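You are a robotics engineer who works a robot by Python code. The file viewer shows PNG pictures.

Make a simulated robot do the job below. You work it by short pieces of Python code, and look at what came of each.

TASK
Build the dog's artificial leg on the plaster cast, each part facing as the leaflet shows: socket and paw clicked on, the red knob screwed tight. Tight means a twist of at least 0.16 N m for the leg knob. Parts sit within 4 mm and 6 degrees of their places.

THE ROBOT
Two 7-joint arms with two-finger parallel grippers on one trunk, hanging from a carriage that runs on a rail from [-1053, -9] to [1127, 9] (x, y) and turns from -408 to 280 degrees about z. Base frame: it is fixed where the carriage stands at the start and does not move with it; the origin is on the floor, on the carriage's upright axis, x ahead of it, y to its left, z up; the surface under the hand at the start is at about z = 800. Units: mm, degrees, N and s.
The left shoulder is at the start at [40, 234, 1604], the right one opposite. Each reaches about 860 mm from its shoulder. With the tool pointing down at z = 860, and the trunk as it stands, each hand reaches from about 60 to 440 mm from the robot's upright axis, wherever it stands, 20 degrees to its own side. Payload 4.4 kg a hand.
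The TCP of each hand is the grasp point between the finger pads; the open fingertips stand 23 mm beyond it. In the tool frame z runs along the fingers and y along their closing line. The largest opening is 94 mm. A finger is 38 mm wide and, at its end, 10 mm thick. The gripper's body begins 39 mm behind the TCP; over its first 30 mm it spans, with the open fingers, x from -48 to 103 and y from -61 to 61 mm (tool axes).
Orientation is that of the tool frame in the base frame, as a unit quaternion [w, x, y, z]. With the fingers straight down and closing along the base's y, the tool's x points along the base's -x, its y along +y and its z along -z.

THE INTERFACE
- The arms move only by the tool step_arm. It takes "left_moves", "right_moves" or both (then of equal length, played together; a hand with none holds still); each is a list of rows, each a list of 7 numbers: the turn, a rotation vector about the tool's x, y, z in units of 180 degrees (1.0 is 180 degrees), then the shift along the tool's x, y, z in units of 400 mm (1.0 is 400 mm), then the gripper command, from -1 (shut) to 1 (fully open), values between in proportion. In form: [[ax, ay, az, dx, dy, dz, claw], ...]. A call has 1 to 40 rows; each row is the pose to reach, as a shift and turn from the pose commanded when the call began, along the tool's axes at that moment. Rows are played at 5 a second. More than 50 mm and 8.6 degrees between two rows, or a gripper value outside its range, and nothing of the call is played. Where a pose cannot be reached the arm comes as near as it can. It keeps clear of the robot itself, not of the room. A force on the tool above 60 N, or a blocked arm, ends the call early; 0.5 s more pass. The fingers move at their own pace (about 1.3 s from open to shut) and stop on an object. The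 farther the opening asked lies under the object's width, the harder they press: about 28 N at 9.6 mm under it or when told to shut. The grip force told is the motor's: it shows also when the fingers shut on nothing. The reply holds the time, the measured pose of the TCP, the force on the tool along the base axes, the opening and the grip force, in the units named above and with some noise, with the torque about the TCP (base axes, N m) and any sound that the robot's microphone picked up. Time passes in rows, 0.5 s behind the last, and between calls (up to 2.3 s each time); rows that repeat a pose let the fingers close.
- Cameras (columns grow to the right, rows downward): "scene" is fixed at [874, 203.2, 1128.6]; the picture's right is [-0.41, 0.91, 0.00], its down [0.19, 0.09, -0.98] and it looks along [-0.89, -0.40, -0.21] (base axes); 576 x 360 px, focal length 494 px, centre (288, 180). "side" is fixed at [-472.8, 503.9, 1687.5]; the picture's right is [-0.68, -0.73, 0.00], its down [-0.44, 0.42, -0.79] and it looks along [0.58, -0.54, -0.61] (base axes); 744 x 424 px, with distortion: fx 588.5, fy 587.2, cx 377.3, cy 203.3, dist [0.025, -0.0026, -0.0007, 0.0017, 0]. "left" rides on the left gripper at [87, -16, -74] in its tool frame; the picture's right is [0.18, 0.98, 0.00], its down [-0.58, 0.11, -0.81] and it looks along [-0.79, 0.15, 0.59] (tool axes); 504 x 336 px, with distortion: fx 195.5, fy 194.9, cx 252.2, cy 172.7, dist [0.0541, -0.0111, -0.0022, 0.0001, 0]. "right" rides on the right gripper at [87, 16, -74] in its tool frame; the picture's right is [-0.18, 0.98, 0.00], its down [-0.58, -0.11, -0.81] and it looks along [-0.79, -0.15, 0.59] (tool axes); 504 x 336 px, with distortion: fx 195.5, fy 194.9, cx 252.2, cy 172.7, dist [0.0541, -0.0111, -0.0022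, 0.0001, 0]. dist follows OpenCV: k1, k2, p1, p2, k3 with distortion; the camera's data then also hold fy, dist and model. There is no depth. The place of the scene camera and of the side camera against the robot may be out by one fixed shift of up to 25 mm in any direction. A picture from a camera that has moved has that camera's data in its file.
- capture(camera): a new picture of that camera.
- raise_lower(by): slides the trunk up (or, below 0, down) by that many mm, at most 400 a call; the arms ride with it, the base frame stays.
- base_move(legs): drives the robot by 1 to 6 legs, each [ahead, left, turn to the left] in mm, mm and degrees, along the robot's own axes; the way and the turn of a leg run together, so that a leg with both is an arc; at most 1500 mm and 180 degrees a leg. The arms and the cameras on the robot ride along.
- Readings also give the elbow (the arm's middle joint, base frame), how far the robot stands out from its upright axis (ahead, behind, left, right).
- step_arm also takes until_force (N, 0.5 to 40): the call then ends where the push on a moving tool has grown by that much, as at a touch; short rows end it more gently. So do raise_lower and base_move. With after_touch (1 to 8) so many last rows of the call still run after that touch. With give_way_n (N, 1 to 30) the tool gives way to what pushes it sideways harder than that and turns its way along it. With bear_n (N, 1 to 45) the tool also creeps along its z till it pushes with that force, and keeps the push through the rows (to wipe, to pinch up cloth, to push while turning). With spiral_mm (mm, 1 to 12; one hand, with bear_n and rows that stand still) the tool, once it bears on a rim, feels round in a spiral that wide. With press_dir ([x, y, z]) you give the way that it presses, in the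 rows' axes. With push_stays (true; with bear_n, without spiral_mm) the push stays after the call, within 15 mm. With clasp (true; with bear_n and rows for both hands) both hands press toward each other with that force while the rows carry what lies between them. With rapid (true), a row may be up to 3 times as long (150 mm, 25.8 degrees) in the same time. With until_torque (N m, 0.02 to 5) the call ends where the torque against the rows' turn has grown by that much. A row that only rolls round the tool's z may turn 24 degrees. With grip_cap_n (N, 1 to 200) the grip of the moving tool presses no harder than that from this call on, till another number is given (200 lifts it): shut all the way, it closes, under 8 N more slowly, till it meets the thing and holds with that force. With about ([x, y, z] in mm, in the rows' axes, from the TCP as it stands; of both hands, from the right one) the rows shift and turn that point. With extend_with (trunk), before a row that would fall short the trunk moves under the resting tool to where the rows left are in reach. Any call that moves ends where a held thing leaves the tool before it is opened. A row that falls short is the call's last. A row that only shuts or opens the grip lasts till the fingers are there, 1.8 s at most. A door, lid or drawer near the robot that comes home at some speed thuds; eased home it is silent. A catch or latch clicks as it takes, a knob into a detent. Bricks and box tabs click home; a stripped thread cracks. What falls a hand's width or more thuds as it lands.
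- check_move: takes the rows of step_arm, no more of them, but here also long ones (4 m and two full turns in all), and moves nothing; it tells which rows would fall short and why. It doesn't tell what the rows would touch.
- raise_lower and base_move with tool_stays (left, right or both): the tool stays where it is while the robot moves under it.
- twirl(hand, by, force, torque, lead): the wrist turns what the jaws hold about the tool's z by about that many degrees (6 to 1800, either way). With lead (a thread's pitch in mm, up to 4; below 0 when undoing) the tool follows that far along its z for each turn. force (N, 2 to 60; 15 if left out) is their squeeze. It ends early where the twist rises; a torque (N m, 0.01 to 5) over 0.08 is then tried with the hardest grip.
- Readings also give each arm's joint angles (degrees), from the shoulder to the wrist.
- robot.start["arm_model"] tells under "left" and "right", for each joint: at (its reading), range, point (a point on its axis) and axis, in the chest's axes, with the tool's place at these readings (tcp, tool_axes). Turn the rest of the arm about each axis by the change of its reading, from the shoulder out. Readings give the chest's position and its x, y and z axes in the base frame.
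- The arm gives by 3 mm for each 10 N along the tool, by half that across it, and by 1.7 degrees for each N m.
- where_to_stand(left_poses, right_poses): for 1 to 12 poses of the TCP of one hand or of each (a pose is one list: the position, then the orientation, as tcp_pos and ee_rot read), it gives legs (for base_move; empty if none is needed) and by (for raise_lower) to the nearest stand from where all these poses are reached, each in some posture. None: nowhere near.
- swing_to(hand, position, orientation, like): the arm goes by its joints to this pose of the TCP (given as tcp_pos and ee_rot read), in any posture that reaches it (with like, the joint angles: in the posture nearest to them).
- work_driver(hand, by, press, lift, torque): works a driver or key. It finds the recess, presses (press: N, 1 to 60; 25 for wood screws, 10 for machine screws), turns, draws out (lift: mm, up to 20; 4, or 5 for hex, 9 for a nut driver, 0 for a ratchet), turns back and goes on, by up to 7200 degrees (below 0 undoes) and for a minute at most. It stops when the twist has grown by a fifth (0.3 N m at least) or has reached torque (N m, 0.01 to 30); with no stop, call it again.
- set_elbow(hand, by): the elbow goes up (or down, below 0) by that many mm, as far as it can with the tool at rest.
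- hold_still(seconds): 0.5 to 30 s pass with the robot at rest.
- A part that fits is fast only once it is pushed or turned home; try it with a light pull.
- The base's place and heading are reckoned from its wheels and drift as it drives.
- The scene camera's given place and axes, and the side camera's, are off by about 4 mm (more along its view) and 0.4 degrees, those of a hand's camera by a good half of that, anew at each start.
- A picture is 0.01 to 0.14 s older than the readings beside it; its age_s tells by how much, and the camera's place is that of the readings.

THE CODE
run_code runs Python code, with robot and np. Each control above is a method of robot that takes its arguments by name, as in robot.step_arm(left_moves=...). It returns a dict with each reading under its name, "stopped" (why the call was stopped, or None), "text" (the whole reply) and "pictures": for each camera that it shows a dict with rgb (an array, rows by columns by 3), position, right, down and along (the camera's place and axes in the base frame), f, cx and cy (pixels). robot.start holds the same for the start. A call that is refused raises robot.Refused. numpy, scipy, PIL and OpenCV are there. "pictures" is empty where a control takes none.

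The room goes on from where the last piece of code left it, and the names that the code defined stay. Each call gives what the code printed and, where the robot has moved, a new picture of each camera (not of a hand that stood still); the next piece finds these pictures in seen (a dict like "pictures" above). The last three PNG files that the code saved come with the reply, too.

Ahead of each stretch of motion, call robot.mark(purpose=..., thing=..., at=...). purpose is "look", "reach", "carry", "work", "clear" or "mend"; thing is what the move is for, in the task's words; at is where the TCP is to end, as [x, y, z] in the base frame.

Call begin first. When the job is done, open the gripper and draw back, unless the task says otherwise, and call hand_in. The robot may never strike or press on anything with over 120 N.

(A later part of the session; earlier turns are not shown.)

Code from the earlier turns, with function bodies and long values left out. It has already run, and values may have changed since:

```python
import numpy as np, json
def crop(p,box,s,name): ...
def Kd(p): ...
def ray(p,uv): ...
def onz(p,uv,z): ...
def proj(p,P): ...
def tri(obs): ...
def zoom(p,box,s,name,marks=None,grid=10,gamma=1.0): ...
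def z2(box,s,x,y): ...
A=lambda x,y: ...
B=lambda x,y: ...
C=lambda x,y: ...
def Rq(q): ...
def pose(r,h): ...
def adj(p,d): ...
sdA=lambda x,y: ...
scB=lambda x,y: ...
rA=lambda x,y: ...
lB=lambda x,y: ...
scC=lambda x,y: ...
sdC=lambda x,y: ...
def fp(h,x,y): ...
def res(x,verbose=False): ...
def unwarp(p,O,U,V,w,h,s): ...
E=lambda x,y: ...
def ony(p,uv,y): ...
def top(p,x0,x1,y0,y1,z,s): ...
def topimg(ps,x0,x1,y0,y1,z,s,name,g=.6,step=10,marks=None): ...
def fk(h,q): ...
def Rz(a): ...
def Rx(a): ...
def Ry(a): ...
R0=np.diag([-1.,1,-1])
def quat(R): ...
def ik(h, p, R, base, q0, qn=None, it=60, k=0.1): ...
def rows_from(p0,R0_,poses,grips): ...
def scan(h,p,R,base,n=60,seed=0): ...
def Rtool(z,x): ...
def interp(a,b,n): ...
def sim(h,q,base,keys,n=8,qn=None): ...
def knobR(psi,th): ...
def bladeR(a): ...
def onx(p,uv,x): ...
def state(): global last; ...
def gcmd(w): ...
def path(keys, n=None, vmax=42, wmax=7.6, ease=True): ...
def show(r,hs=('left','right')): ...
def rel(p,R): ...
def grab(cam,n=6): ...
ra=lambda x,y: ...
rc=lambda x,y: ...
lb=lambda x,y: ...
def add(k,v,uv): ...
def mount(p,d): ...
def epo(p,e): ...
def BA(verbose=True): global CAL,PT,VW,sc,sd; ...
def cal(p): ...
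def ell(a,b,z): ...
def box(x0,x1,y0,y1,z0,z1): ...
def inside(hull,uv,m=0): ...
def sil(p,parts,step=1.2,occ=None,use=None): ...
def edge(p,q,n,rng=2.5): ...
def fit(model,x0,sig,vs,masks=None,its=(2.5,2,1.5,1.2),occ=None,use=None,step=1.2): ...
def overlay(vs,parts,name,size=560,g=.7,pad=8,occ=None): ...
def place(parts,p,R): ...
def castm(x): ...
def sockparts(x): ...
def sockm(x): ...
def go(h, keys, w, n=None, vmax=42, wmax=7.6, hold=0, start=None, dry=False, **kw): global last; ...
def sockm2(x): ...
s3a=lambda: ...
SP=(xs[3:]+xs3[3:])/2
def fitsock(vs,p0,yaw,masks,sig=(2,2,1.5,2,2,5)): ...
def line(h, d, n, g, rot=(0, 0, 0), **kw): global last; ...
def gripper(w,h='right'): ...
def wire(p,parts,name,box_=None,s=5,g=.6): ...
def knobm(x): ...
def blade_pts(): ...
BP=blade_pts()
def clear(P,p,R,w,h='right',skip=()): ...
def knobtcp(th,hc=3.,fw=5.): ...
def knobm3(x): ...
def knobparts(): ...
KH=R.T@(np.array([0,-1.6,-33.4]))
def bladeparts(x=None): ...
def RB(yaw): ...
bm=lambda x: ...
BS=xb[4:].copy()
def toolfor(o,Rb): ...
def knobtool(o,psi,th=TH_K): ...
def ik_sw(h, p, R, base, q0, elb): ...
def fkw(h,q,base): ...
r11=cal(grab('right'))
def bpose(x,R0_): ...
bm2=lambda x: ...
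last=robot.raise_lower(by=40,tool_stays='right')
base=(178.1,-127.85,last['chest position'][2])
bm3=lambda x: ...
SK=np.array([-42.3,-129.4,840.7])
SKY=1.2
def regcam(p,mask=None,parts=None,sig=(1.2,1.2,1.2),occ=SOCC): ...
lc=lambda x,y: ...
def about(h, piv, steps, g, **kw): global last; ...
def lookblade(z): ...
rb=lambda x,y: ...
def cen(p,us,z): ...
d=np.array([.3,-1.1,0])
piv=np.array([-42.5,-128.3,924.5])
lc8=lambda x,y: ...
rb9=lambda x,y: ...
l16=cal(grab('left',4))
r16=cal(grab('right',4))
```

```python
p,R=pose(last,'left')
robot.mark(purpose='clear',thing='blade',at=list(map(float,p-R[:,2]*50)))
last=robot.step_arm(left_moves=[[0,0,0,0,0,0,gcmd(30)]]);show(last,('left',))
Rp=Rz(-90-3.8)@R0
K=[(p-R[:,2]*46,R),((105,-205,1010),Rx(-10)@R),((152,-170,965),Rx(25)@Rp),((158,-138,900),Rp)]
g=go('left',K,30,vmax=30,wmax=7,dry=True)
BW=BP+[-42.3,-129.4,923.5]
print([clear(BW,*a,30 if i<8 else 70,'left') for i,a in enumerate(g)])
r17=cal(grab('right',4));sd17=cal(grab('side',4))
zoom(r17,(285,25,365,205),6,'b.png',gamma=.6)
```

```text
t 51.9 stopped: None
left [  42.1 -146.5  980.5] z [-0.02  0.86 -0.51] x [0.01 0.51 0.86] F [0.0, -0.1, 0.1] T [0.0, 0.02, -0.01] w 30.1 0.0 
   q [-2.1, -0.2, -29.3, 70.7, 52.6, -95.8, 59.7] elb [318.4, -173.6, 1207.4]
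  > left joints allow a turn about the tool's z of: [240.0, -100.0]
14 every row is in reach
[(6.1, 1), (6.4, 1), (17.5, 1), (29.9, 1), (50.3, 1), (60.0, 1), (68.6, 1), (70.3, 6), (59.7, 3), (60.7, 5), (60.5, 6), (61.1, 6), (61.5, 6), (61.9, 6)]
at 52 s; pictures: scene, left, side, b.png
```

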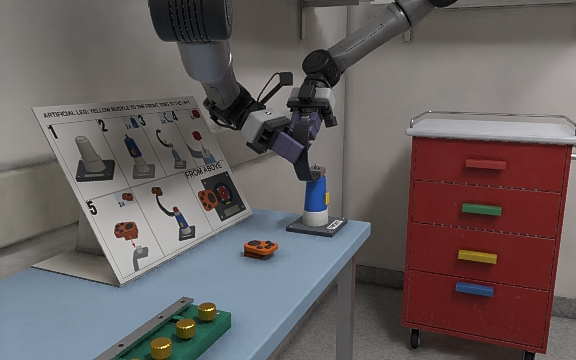

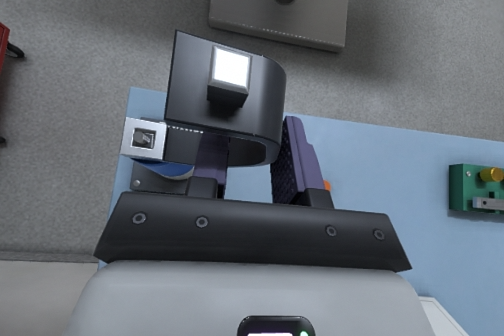

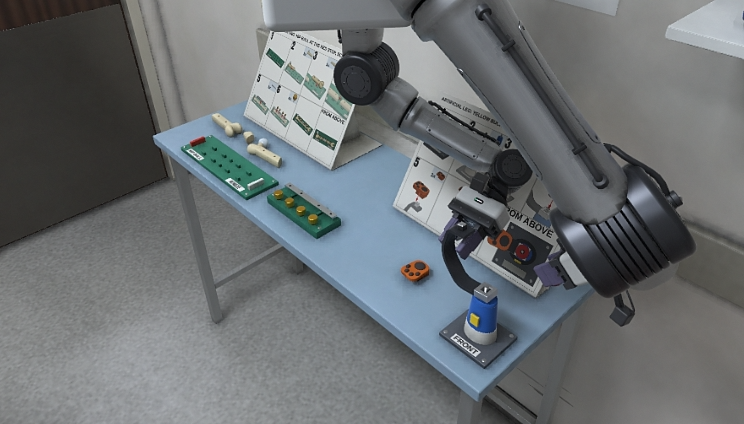

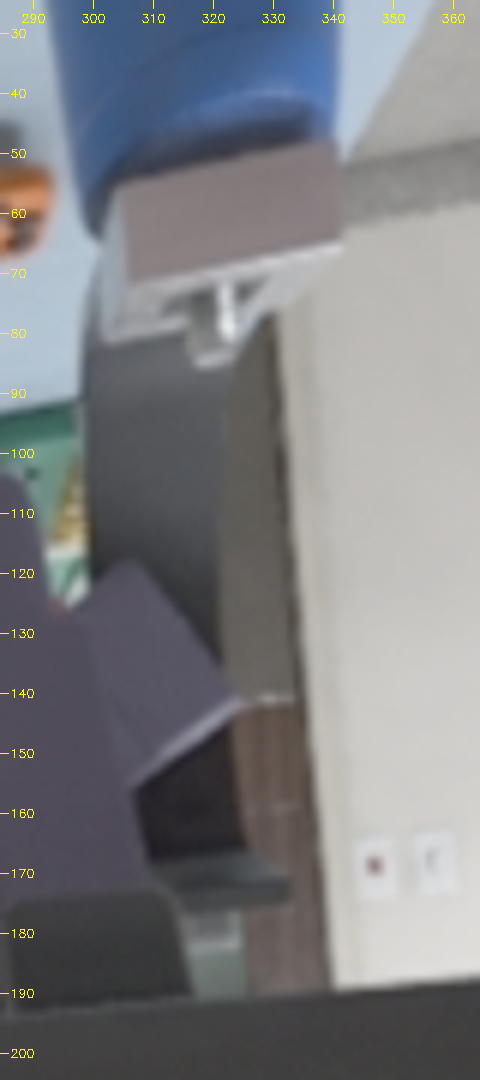

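```python
l17=cal(grab('left'));sc17=cal(grab('scene',6))
rr=regcam(r17,lambda q:q[1]<40);dd=regcam(sd17,lambda q:q[1]>302)
x5=fit(bm3,[-41.5,-129.4,912,0,8,1],[3,3,2,1.5,4,2],[l17],masks=[lambda q:(q[0]<190 or q[1]<118)],its=(10,7,4,2.5,1.5,1.2))
x6=fit(bm3,x5,[3,3,2,1.5,4,2],[dd,rr],masks=[lambda q:q[1]>258,lambda q:q[1]<112 and q[0]>303],its=(2.5,1.5,1.2))
overlay([sc17,dd,rr,l17],bm3(x5)+place(sockparts(SP),SK,Rz(SKY))[1:3],'a.png',size=650,g=.6)
p,R=pose(last,'left')
Q=(np.vstack(bm3(x5)[1:-2])-p)@R;m=(np.abs(Q[:,0])<22)&(Q[:,2]<25);print('blade along closing line',Q[m][:,1].min(),Q[m][:,1].max(),'pads at +-15')
zoom(l17,(180,100,330,210),8,'b.png',gamma=.5)
```

```text
fit [-1.65 -0.05 -1.84] n,med [(70, 0.09)]
fit [ 0.34 -0.15  0.07] n,med [(96, 0.15)]
fit [ -42.09 -130.01  913.59    0.1     6.77    0.42] n,med [(332, 0.15)]
fit [ -45.46 -129.33  916.01    0.87   10.41    1.57] n,med [(81, 0.34), (64, 0.22)]
blade along closing line 3.054734090852066 13.001965660522416 pads at +-15
at 52 s; pictures: a.png, b.png
```

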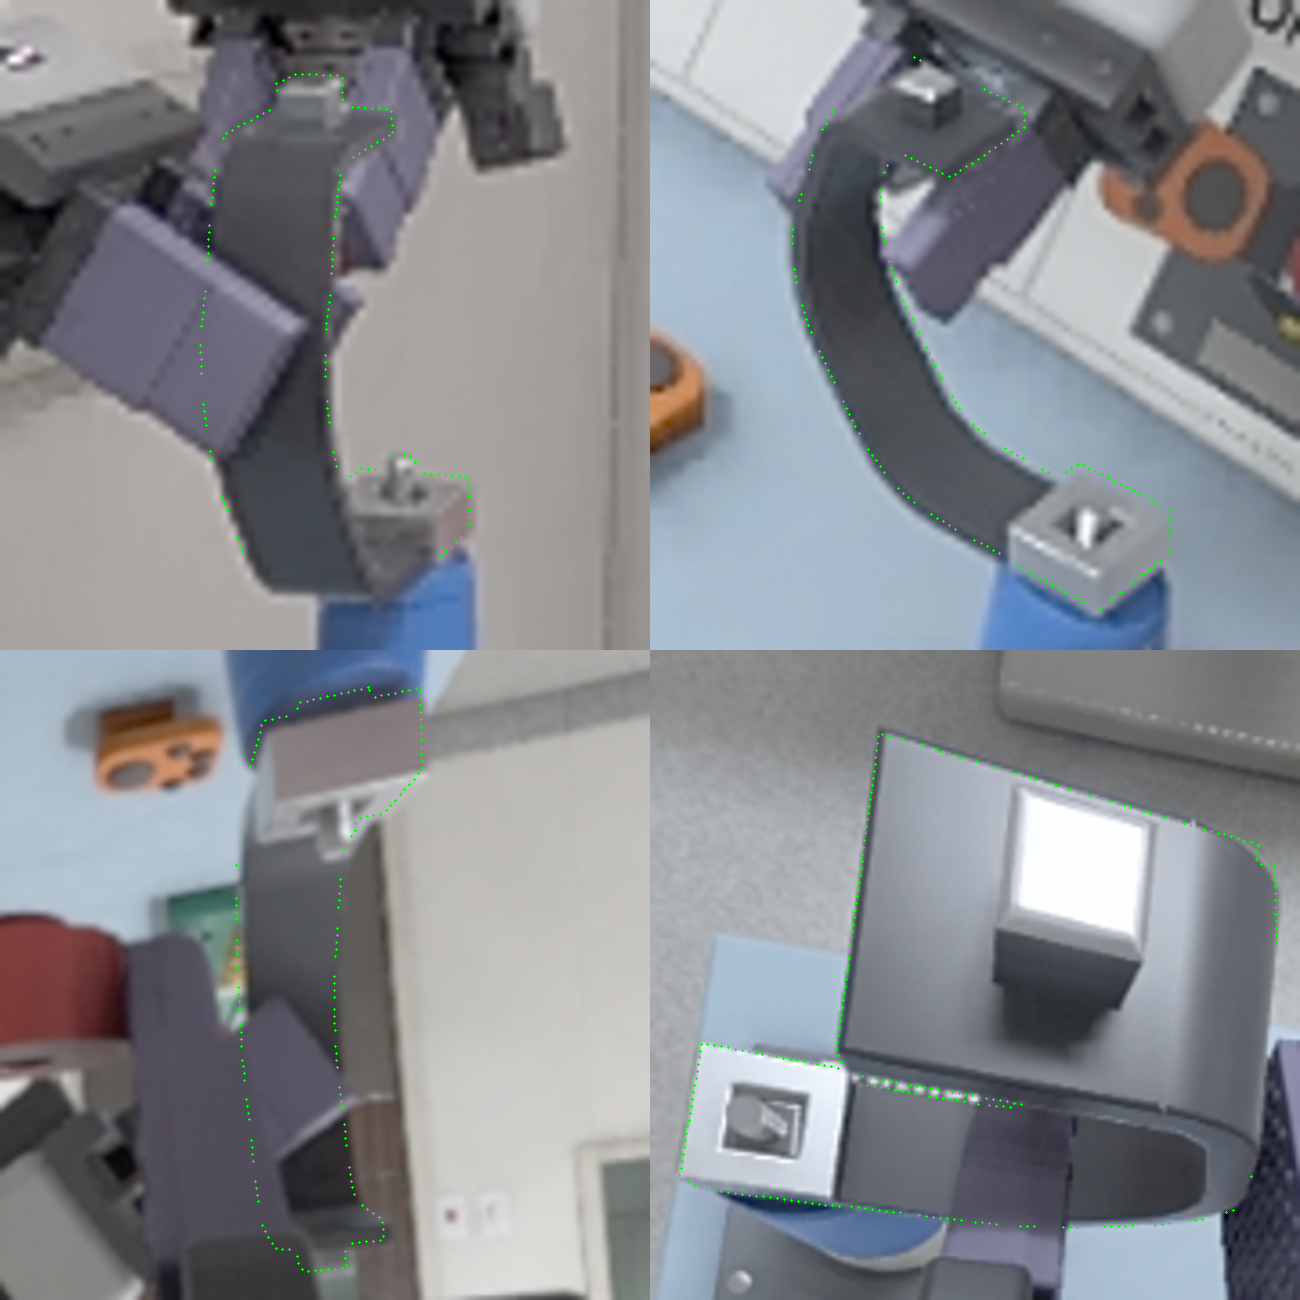

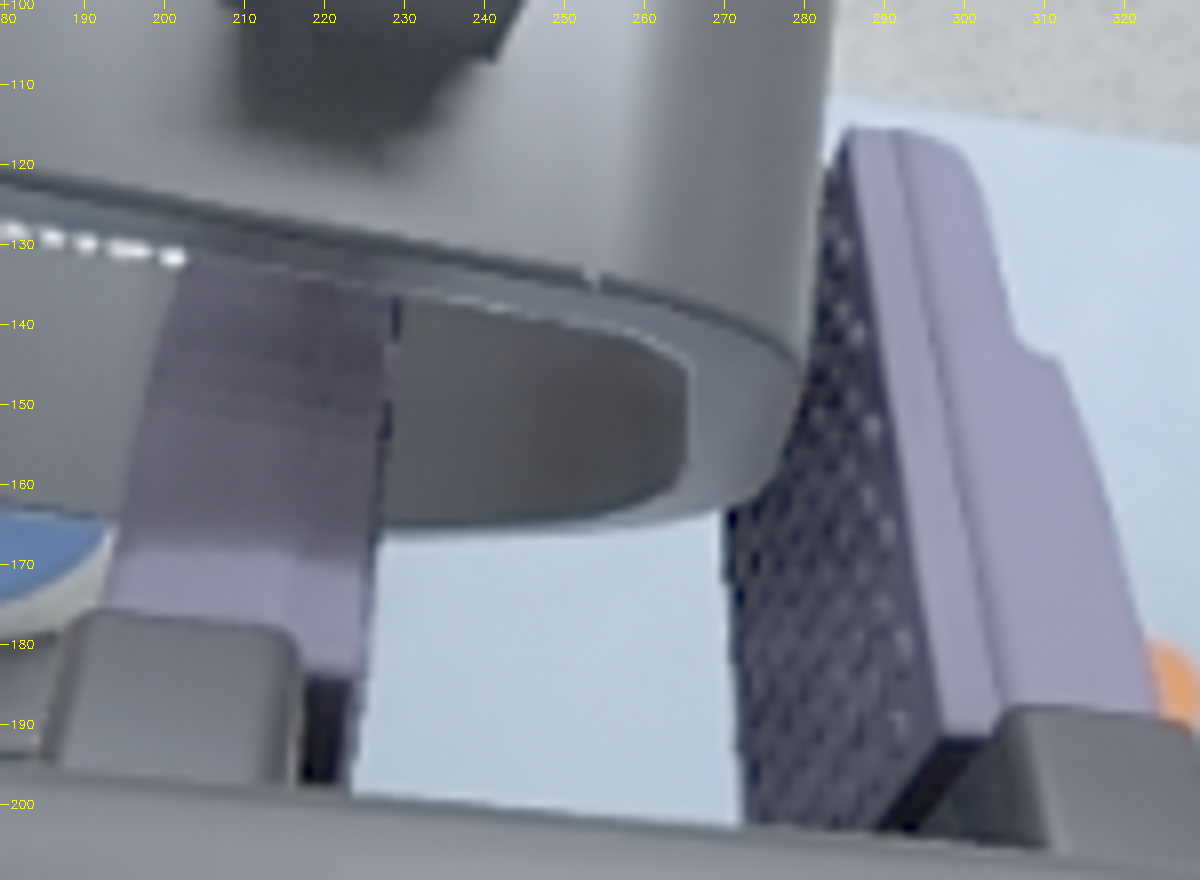

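```python
robot.mark(purpose='mend',thing='blade',at=[42,-146.5,980.5])
last=robot.step_arm(left_moves=[[0,0,0,0,0,0,-1]],grip_cap_n=3);show(last,('left',))
l18=cal(grab('left',4))
x7=fit(bm3,x5,[3,3,2,1.5,4,2],[l18],masks=[lambda q:(q[0]<190 or q[1]<118)],its=(12,10,7,4,2.5,1.5,1.2))
overlay([l18],bm3(x7),'a.png',size=650,g=.6)
```

```text
t 54.6 stopped: None
left [  42.9 -145.5  980. ] z [-0.02  0.86 -0.51] x [0.01 0.51 0.86] F [2.5, -0.2, 2.7] T [0.03, 0.02, -0.03] w 11.7 3.1 
   q [-2.0, -0.2, -29.4, 70.6, 52.6, -96.0, 59.7] elb [315.7, -175.1, 1211.5]
  > left joints allow a turn about the tool's z of: [240.0, -100.0]
fit [ -41.24 -130.97  915.49    0.44    5.39    1.89] n,med [(277, 0.32)]
at 55 s; pictures: scene, left, side, a.png
```

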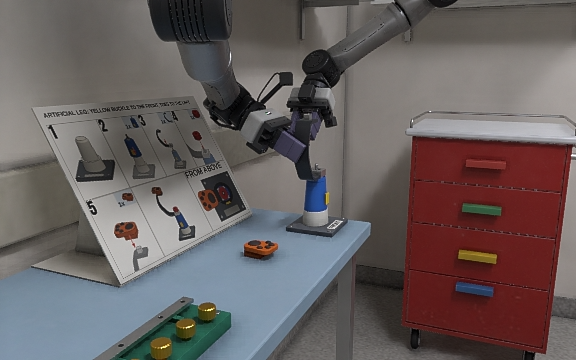

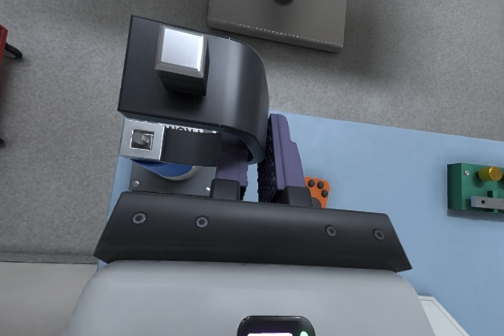

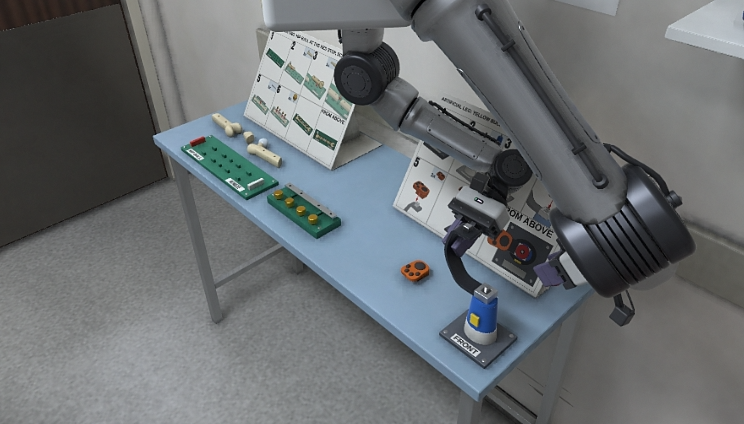

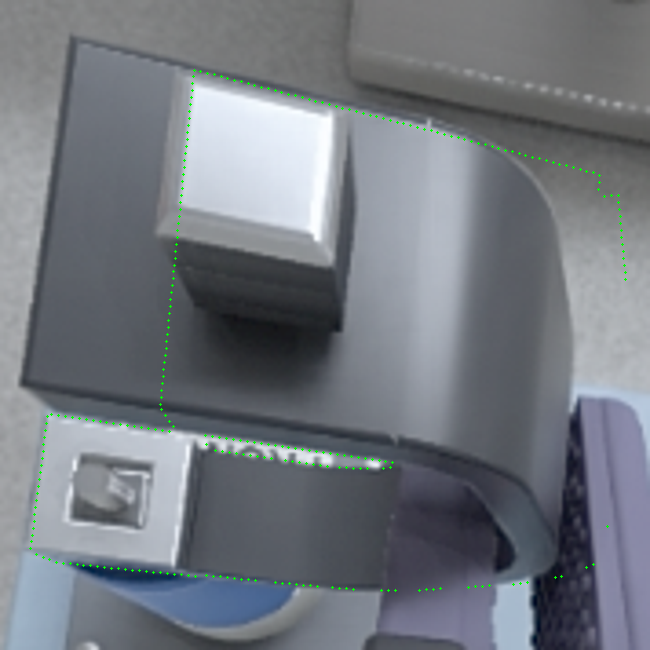

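```python
r18=cal(grab('right',4));sd18=cal(grab('side',4))
x7=fit(bm3,[-42,-130,910,0,1,1],[3,3,2,1.5,4,2],[l18],masks=[lambda q:(q[0]<190 or q[1]<118)],its=(8,6,4,2.5,1.5,1.2))
x8=fit(bm3,[-42,-130,910,0,0,1],[3,3,2,1.5,4,2],[l16],masks=[lambda q:(q[0]<190 or q[1]<118)],its=(8,6,4,2.5,1.5,1.2))
overlay([l18],bm3(x7),'a.png',size=500,g=.6)
zoom(r18,(285,25,365,115),9,'b.png',gamma=.6)
def samples(parts,step=5):
    out=[]
    for v in parts:
        E=np.stack([v[4]-v[0],v[2]-v[0],v[1]-v[0]]);n=[max(2,int(np.linalg.norm(e)/step)+1) for e in E]
        G=np.stack(np.meshgrid(*[np.linspace(0,1,k) for k in n]),-1).reshape(-1,3);G=G[((G==0)|(G==1)).any(1)];out.append(v[0]+G@E)
    return np.vstack(out)
def gripper(w,h='right'):
    o=w/2;sg=1 if h=='right' else -1;yb=max(50,o+16)
    P=[box(-19,19,o,o+10,0,23),box(-19,19,-o-10,-o,0,23),box(-19,19,o,o+14,-28,0),box(-19,19,-o-14,-o,-28,0),box(-19,19,o,o+16,-39,-28),box(-19,19,-o-16,-o,-39,-28),
       box(-22,22,-yb,yb,-61,-39),box(-48,-20,-16,16,-97,-44),box(-28,28,-48,48,-95,-60),box(-35,35,-35,35,-125,-95),box(-42,42,-42,42,-205,-120)]
    al=np.array([-.79,-.15*sg,.59]);rt=np.array([-.18*sg,.98,0]);dn=np.cross(al,rt)
    P.append(box(-15,15,-15,15,-26,0)@np.stack([rt,dn,al])+[87,16*sg,-74])
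    return P
LH=samples(place(gripper(11,'left'),*pose(last,'left')))
HT=np.array([-42.3,-129.4,923.7])
for th in(40,50):
  for lift in(0,14):
    print(th,lift,[(ps,clear(LH,HT+Rz(ps)@knobtcp(th,4,3)+[0,0,lift],knobR(ps,th),42)) for ps in(-90,-75,0,15,30,40,50,60)])
```

```text
fit [ -42.34 -130.36  912.33    0.23    1.13    0.42] n,med [(340, 0.18)]
fit [ -40.41 -130.35  911.26    0.3    -0.05    0.88] n,med [(409, 0.16)]
40 0 [(-90, (22.7, 6)), (-75, (31.3, 6)), (0, (37.9, 3)), (15, (34.1, 6)), (30, (20.9, 6)), (40, (13.4, 6)), (50, (8.1, 6)), (60, (3.5, 6))]
40 14 [(-90, (29.6, 6)), (-75, (29.6, 0)), (0, (32.9, 3)), (15, (29.6, 3)), (30, (21.2, 6)), (40, (13.1, 6)), (50, (5.3, 6)), (60, (0.8, 6))]
50 0 [(-90, (26.1, 6)), (-75, (33.6, 0)), (0, (41.6, 1)), (15, (37.5, 1)), (30, (32.0, 6)), (40, (22.4, 6)), (50, (13.3, 6)), (60, (6.2, 6))]
50 14 [(-90, (32.0, 2)), (-75, (31.2, 0)), (0, (34.9, 1)), (15, (32.4, 3)), (30, (29.5, 3)), (40, (22.8, 6)), (50, (13.5, 6)), (60, (5.7, 6))]
at 55 s; pictures: a.png, b.png
```

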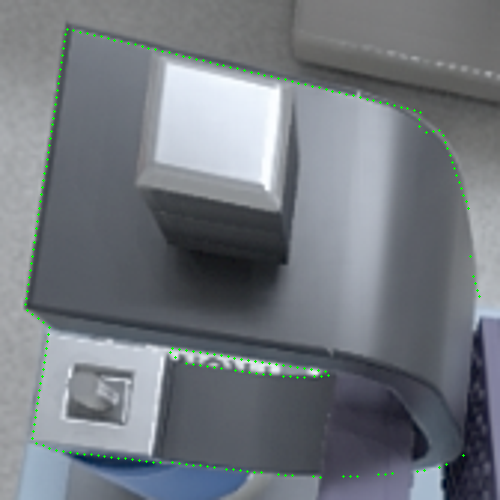

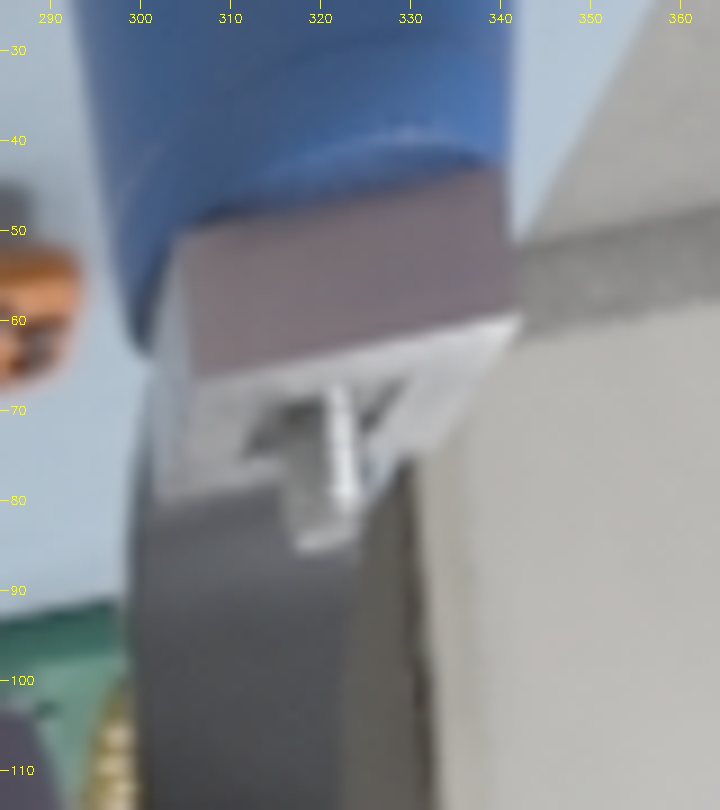

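```python
p,R=pose(last,'right');print(last['right_gripper_force'],last['right_width'])
ST=np.array([-42.3,-129.4,936.3])
def rowsK(ks,g=-1): return rows_from(*pose(last,'right'),ks,[g]*len(ks))
for ps in(20,30,35,40):
    ks=[knobtool(ST+[-25,-15,18],ps*.7),knobtool(ST+[0,0,8],ps),knobtool(ST+[0,0,-2],ps)]+[knobtool(ST+[0,0,-3],a) for a in(0,-25,-50,-72)]
    print(ps,robot.check_move(right_moves=rowsK(ks))['text'])
def kt(o,ps,th,hc=3.,fw=2.): return np.array(o)+Rz(ps)@knobtcp(th,hc,fw),knobR(ps,th)
ks=[knobtool(ST+[-25,-15,18],20),knobtool(ST+[0,0,8],30),knobtool(ST+[0,0,-2],30)]+[knobtool(ST+[0,0,-3],a) for a in(0,-25,-50,-72)]+[kt(ST-[0,0,6],a,50) for a in(-40,0,40,0,-40,-85,-40,0,40)]
for o in sim('right',last['right_joint angles'],base,[('k',*k) for k in ks],n=6): print(*o)
print(robot.check_move(right_moves=rowsK(ks))['text'])
```

```text
27.9 30.1
20 every row is in reach
30 every row is in reach
35 every row is in reach
40 every row is in reach
k [  38.   30.  -97.   82.   91.  -57. -106.] [-285.   47. 1314.] 0.0 50
k [  38.   27. -101.   81.   89.  -60. -109.] [-272.   33. 1306.] 0.0 46
k [  37.   26. -101.   79.   89.  -60. -111.] [-266.   31. 1302.] 0.0 46
k [ 31.  33. -95.  85.  87. -42. -91.] [-276.   88. 1299.] 0.0 47
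k [ 25.  37. -91.  90.  75. -27. -65.] [-273.  131. 1296.] 0.0 53
k [  7.  38. -72.  94.  42. -24. -30.] [-224.  199. 1272.] 0.0 50
k [-12.  29. -48.  96.  19. -27. -12.] [-129.  252. 1249.] 0.0 48
k [  40.   35. -121.   87.   64.    9.  -31.] [-302.   78. 1325.] 0.0 26
k [  58.   16. -147.   77.    9.   26.   20.] [-283.  -66. 1369.] 19.1 0
k [  58.    6. -147.   66.  -33.   49.   36.] [-237. -112. 1363.] 10.6 0
k [  53.   23. -135.   77.  -20.   27.   41.] [-294.  -23. 1351.] 0.0 2
k [  31.   38. -107.   87.  -11.    4.   36.] [-290.  116. 1311.] 0.0 15
k [-15.  29. -49.  93. -24. -13.  36.] [-115.  265. 1251.] 0.0 49
k [  32.   38. -108.   87.   -7.    4.   33.] [-291.  114. 1311.] 0.0 39
k [  54.   22. -138.   77.  -15.   27.   37.] [-293.  -31. 1355.] 0.0 9
k [  58.    6. -147.   66.  -33.   49.   36.] [-237. -112. 1363.] 1.0 0
every row is in reach
at 55 s; pictures: scene, side
```

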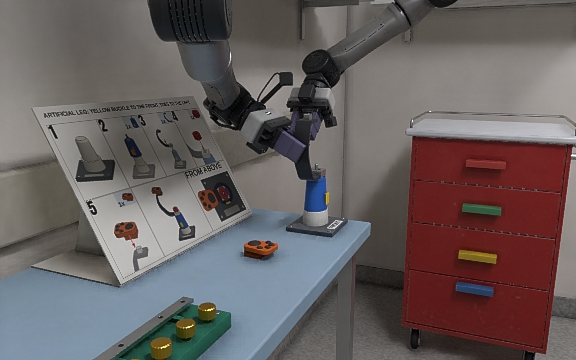

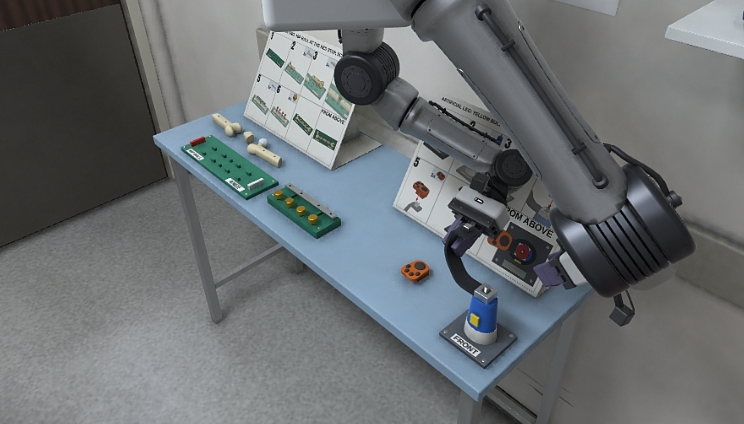

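```python
p,R=pose(last,'right')
for elb in[(-190,110,1235),(-120,130,1215)]:
    q,e,E_=ik_sw('right',p,R,base,last['right_joint angles'],elb);print('start',q.round(),E_.round())
    ks=[knobtool(ST+[0,0,8],32)]+[knobtool(ST+[0,0,-3],a) for a in(0,-36,-72)]+[kt(ST-[0,0,6],a,45) for a in(-40,0,40,0,-40,-82,-40,0,40)]
    for o in sim('right',q,base,[('k',*k) for k in ks],n=6): print(*o)
BP=blade_pts();BW=BP+HT
for lift in(0,12): print([(ps,clear(LH,*kt(HT+[0,0,lift],ps,45),42),clear(BW,*kt(HT+[0,0,lift],ps,45),42,skip=(0,1))) for ps in(-90,-82,35,40,45)])
```

```text
start [  12.   22.  -40.   77.   66.  -82. -105.] [-187.  107. 1241.]
k [  11.   21.  -55.   81.   59.  -89. -119.] [-171.  111. 1235.] 0.0 26
k [   1.   23.  -44.   85.   60.  -74. -102.] [-147.  166. 1230.] 0.0 28
k [-13.  21. -32.  92.  53. -56. -80.] [ -93.  226. 1231.] 0.0 44
k [-26.   9. -18.  96.  35. -40. -57.] [  13.  250. 1237.] 0.0 32
k [-13.  22. -32.  90.  62. -50. -83.] [-100.  232. 1234.] 0.0 35
k [   3.   24.  -46.   80.   68.  -73. -106.] [-159.  158. 1233.] 0.0 42
k [  16.   18.  -61.   71.   64.  -91. -127.] [-176.   75. 1239.] 0.0 24
k [   3.   24.  -46.   80.   68.  -73. -106.] [-160.  158. 1233.] 0.0 27
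k [-13.  23. -33.  90.  62. -49. -83.] [-103.  232. 1235.] 0.0 46
k [-29.   7. -16.  95.  39. -30. -57.] [  34.  255. 1242.] 0.0 30
k [-11.  25. -36.  90.  64. -47. -81.] [-115.  232. 1237.] 0.0 34
k [   5.   25.  -49.   80.   70.  -70. -105.] [-170.  156. 1237.] 0.0 45
k [  18.   19.  -64.   71.   66.  -89. -126.] [-183.   72. 1242.] 0.0 26
start [   6.   12.  -23.   77.   52.  -93. -112.] [-127.   99. 1220.]
k [   3.   14.  -39.   81.   46.  -98. -126.] [-114.  120. 1217.] 0.0 17
k [  -7.   12.  -26.   85.   47.  -85. -111.] [ -76.  165. 1214.] 0.0 19
k [-19.   7. -13.  92.  45. -69. -93.] [  -5.  206. 1221.] 0.0 30
k [-29.  -6.  -2.  96.  36. -50. -77.] [  93.  208. 1242.] 0.0 17
k [-19.   7. -12.  90.  52. -65. -95.] [  -6.  212. 1222.] 0.0 20
k [  -5.   13.  -27.   80.   54.  -85. -113.] [ -88.  158. 1215.] 0.0 30
k [   8.   12.  -44.   71.   49. -100. -133.] [-126.   88. 1221.] 0.0 15
k [  -5.   13.  -27.   80.   54.  -85. -113.] [ -89.  158. 1215.] 0.0 17
k [-19.   8. -12.  90.  52. -65. -95.] [  -9.  213. 1222.] 0.0 31
k [-31.  -8.  -0.  95.  43. -41. -79.] [ 110.  209. 1250.] 0.0 15
k [-19.   8. -13.  90.  53. -64. -94.] [ -13.  214. 1222.] 0.0 18
k [  -4.   14.  -28.   80.   55.  -84. -112.] [ -93.  159. 1216.] 0.0 31
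k [   9.   13.  -45.   71.   50. -100. -133.] [-129.   88. 1222.] 0.0 15
[(-90, (23.4, 6), (14.6, 8)), (-82, (28.6, 6), (16.0, 7)), (35, (21.1, 6), (23.2, 3)), (40, (16.8, 6), (22.8, 7)), (45, (12.9, 6), (21.7, 7))]
[(-90, (28.9, 6), (11.7, 6)), (-82, (31.6, 2), (14.8, 6)), (35, (21.4, 6), (23.5, 7)), (40, (17.0, 6), (22.3, 7)), (45, (13.0, 6), (21.3, 7))]
at 55 s; pictures: none, as the robot has not moved
```

```python
pk0,Rk0=knobtool(ST+[0,0,7],35)
robot.mark(purpose='carry',thing='red knob',at=list(map(float,pk0)))
last=robot.set_elbow(hand='right',by=-85);show(last,('right',))
K=[knobtool(ST+[-32,-22,17],26),(pk0,Rk0)]
g=go('right',K,0,vmax=18,dry=True);print([clear(LH,*a,30) for a in g])
go('right',K,0,vmax=18)
r19=cal(grab('right'));l19=cal(grab('left'));sc19=cal(grab('scene',8));sd19=cal(grab('side',4))
p,R=pose(last,'right');kp=place(knobparts(),p+R@KH,np.eye(3))
wire(r19,kp+place(sockparts(SP),SK,Rz(SKY))[2:3]+place(bladeparts(BS)[:1],[-42.3,-129.4,909.5],Rz(1)),'a.png',s=8,box_=[195,30,305,150],g=.5)
wire(sc19,kp+place(sockparts(SP),SK,Rz(SKY))[2:3],'b.png',s=16,box_=[290,135,345,190])
wire(l19,kp+place(sockparts(SP),SK,Rz(SKY))[2:3],'c.png',s=7,box_=[70,80,200,200])
```

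```text
t 56.2 stopped: None
right [-130.2 -192.9  999.3] z [ 0.65 -0.   -0.76] x [-0.76  0.   -0.65] F [-0.7, 0.6, -1.0] T [0.0, 0.0, -0.01] w 30.1 28.2 
   q [12.8, 22.0, -41.3, 76.3, 66.5, -81.0, -105.3] elb [-190.5, 107.5, 1242.7]
8 every row is in reach
[(88.3, 1), (75.4, 1), (59.7, 1), (46.6, 1), (40.3, 1), (33.9, 3), (22.5, 6), (15.9, 6)]
t 58.4 stopped: None
right [ -43.9 -130.9  977.2] z [ 0.53  0.37 -0.77] x [-0.63 -0.44 -0.64] F [0.2, 0.6, -0.9] T [-0.01, 0.0, 0.0] w 30.1 28.3 
   q [13.0, 20.6, -57.8, 79.5, 59.3, -89.5, -120.1] elb [-176.2, 104.8, 1236.3]
  > right joints allow a turn about the tool's z of: [270.0, -50.0]
at 58 s; pictures: scene, right, side, a.png, b.png, c.png
```

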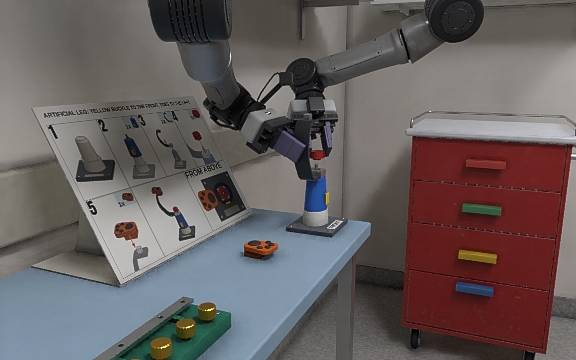

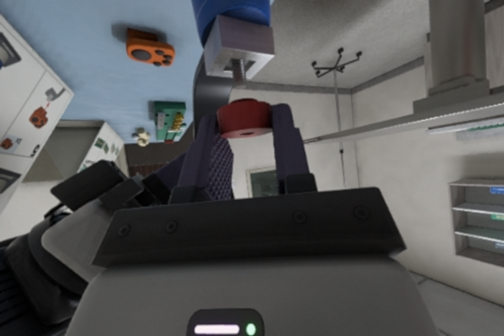

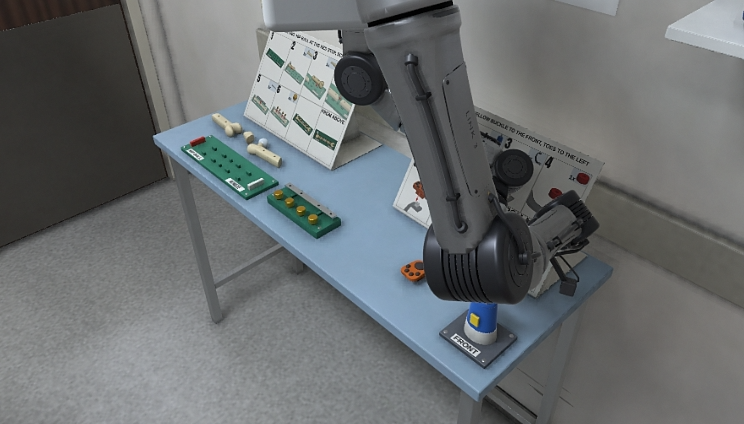

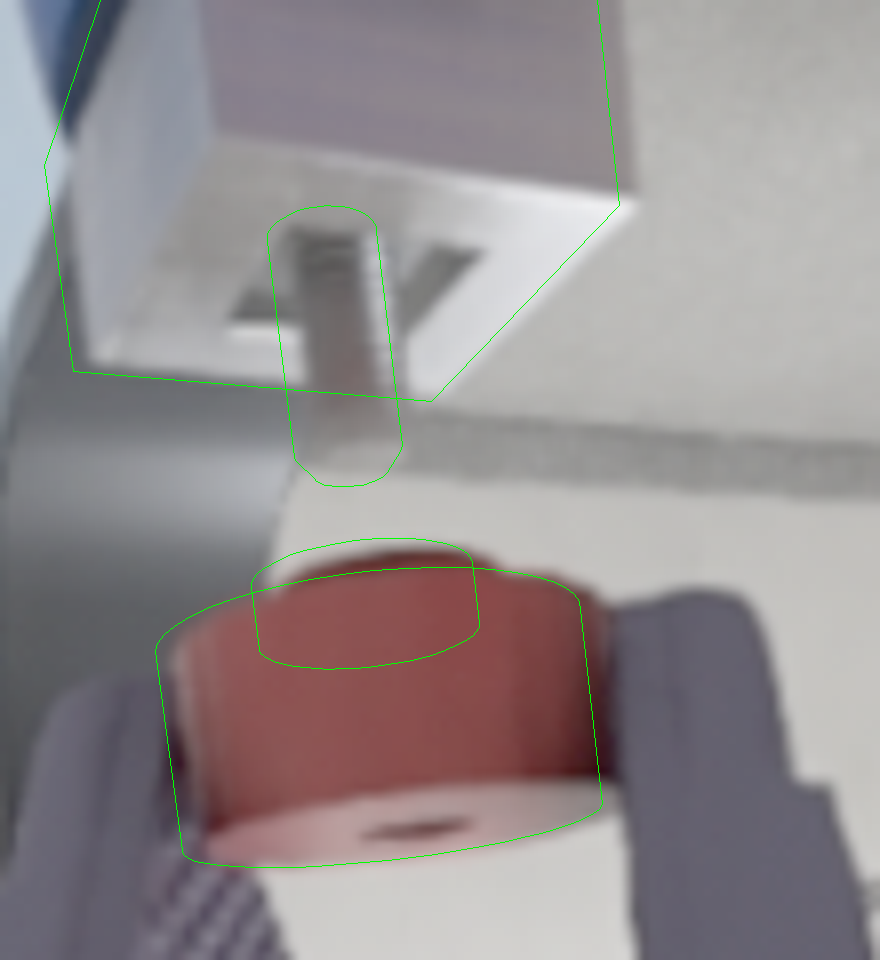

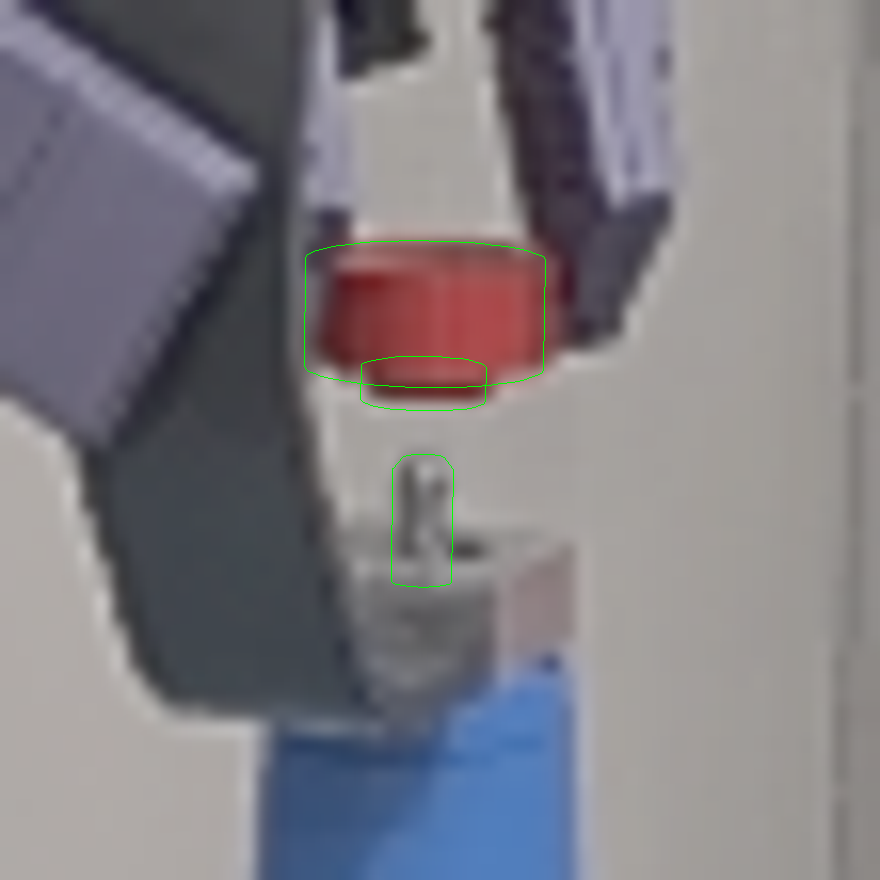

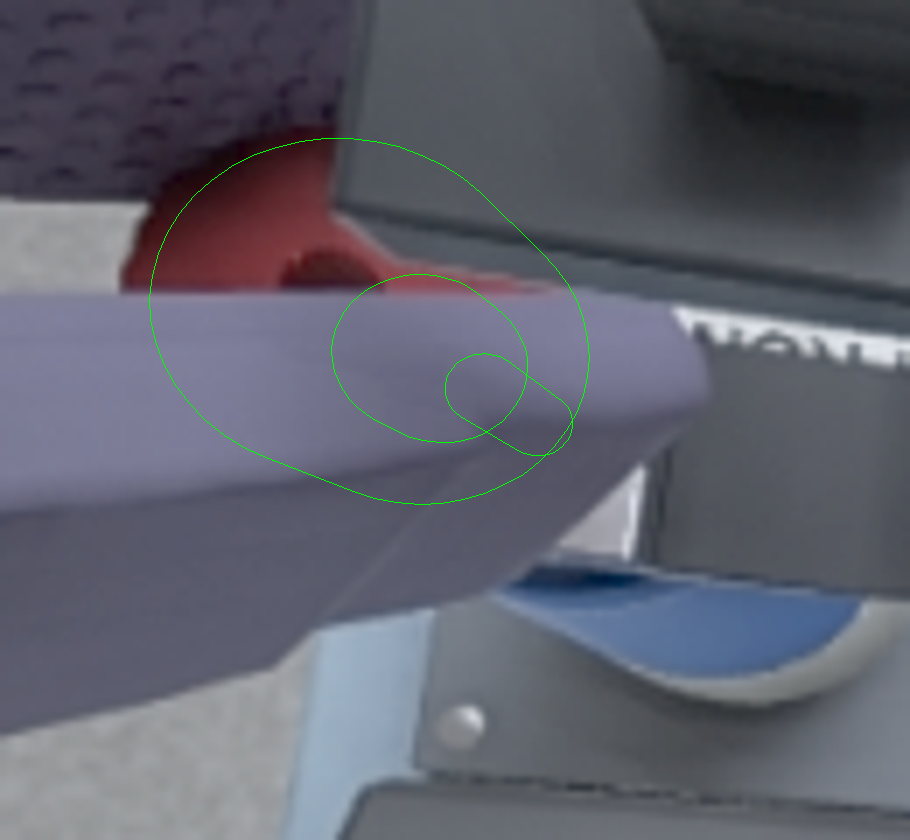

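```python
zoom(l18,(125,120,165,160),16,'a.png',gamma=.5,grid=5)
zoom(l19,(80,90,160,130),14,'b.png',gamma=.45,grid=5)
hubp=place(bladeparts(BS)[:1],[-42.3,-129.4,909.3],Rz(1));stp=place(sockparts(SP),SK,Rz(SKY))[2:3]
dk=fit(lambda x:[v+x for v in kp],[0,0,0],[2,2,2],[r19],its=(3,2,1.5),occ={0:[1],1:[0]})
dh=fit(lambda x:[v+x for v in hubp+stp],[0,0,0],[2,2,2],[r19],its=(3,2,1.5),occ={0:[1],1:[0]})
print('right cam knob-stud',p+R@KH+dk-ST-dh)
dk2=fit(lambda x:[v+x for v in kp],[0,0,0],[1,2,2],[sc19],its=(2,1.5),occ={0:[1],1:[0]})
ds2=fit(lambda x:[v+x for v in place(sockparts(SP),SK,Rz(SKY))[:1]],[0,0,0],[1,2,1],[sc19],masks=[lambda q:180<q[1]<205],its=(2,1.5))
print('scene knob-stud',p+R@KH+dk2-ST-ds2)
ra8=lambda x,y:z2((195,30),8,x,y)
u=np.array([np.cos(np.radians(35)),np.sin(np.radians(35)),0]);v=np.array([-u[1],u[0],0])
def onpl(p_,uv,P,n):
    o,d=ray(p_,uv);return o+d*((P-o)@n)/(d@n)
for nm,uv in [('stud top',ra8(357,455)),('knob hole top',ra8(415,829)),('collar',ra8(392,610))]:
    X=onpl(r19,uv,ST,u);print(nm,(X-ST)@v,X[2])
```

```text
fit [-0.91  1.13  0.35] n,med [(134, 0.31)]
fit [ 2.14  2.59 -1.2 ] n,med [(189, 0.34)]
right cam knob-stud [-3.38 -1.75  9.05]
fit [-0.32  1.49  0.75] n,med [(34, 0.23)]
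fit [ 0.01 -0.31 -6.69] n,med [(41, 0.21)]
scene knob-stud [-0.66  1.51 14.95]
stud top 0.6062674821087146 935.251291608447
knob hole top 1.5132008655588767 961.9872834237356
collar 1.7746369793835173 946.2958139490044
at 58 s; pictures: a.png, b.png
```

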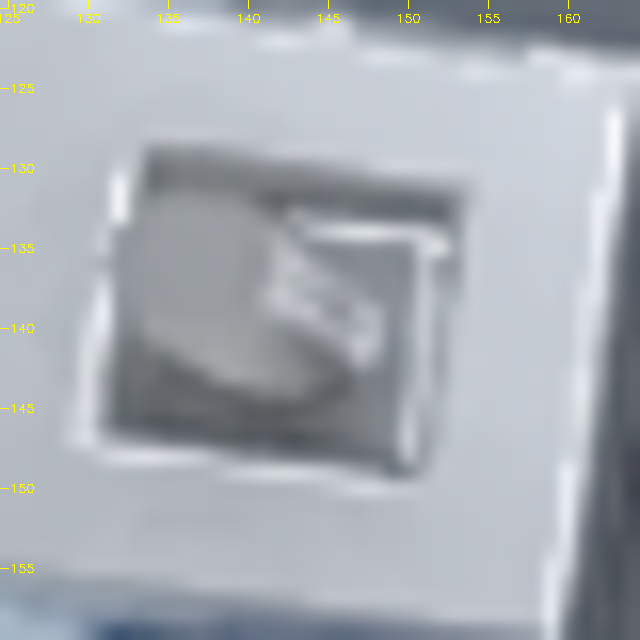

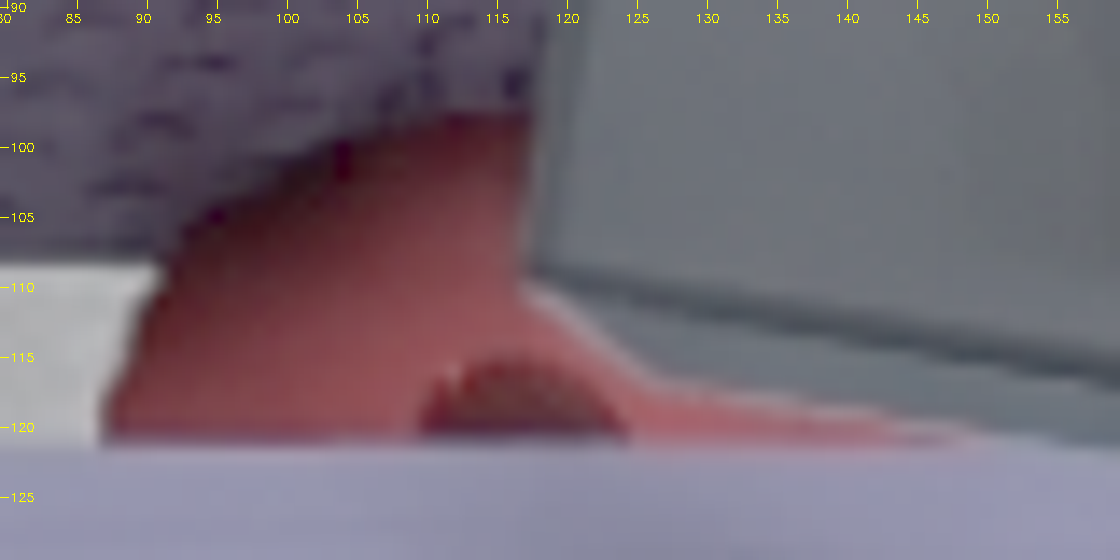

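```python
a=onz(l19,(116.9,121.3),936+26.7);b=onz(l19,(137,136),936);print(a,b,a-b,'u',(a-b)@u,'v',(a-b)@v)
print([np.linalg.norm(onz(l19,q,962.7)-a) for q in[(86.7,120),(89,112),(93,106),(104,99.5),(113,97.6),(109.3,120.5),(116,114.8),(124.5,120.5)]])
print('screw shift',np.abs(l19['rgb'][175:192,128:145].astype(int)-l18['rgb'][175:192,128:145]).mean())
```

```text
[ -43.57 -129.06  962.7 ] [ -42.79 -130.62  936.  ] [-0.78  1.57 26.7 ] u 0.2604987651834377 v 1.7308607520150234
[np.float64(16.21701665102573), np.float64(15.993202989242283), np.float64(15.925522370984133), np.float64(15.35845536933178), np.float64(15.24528065190629), np.float64(4.186727398057547), np.float64(4.164969406317976), np.float64(4.274946301819692)]
screw shift 1.4244521337946943
at 58 s; pictures: none, as the robot has not moved
```

```python
robot.mark(purpose='carry',thing='red knob',at=[-43.2,-131.8,967])
d=-1.15*v-0.1*u
about('right',ST,[(d+[0,0,-z],np.zeros(3)) for z in(2,4,6,7.5,9,10.5,12,13.5,15,17,19,21,23)],-1,until_force=4);show(last,('left',))
def knobview(name='a.png'):
    r_=cal(grab('right',4));s=cal(grab('scene',6))
    zoom(r_,(195,45,305,150),8,name,gamma=.5);zoom(s,(295,140,340,190),14,'b.png',gamma=.6);return r_,s
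r20,sc20=knobview()
```

```text
t 61.0 stopped: stopped in row 11 (right hand): the force on the tool changed by as much as was asked; the commanded pose now lies on the row's line, as far along as the tool got
right [ -44.  -132.7  962.4] z [ 0.53  0.37 -0.77] x [-0.63 -0.44 -0.64] F [0.0, 0.4, -0.4] T [0.0, 0.01, -0.01] w 30.1 28.4 
   q [13.3, 19.3, -58.2, 75.5, 59.0, -87.7, -122.2] elb [-169.4, 97.8, 1232.4]
  > right joints allow a turn about the tool's z of: [280.0, -50.0]
  > stopped in row 11 (right hand): the force on the tool changed by as much as was asked; the commanded pose now lies on the row's line, as far along as the tool got
t 61.0 stopped: stopped in row 11 (right hand): the force on the tool changed by as much as was asked; the commanded pose now lies on the row's line, as far along as the tool got
left [  42.7 -145.8  980.3] z [-0.02  0.86 -0.51] x [0.01 0.51 0.86] F [0.3, -0.4, -0.2] T [-0.05, -0.01, 0.02] w 11.8 3.5 
   q [-2.0, -0.1, -29.4, 70.7, 52.6, -96.1, 59.8] elb [315.7, -175.1, 1211.5]
  > right joints allow a turn about the tool's z of: [280.0, -50.0]
  > stopped in row 11 (right hand): the force on the tool changed by as much as was asked; the commanded pose now lies on the row's line, as far along as the tool got
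at 61 s; pictures: scene, right, side, a.png, b.png
```

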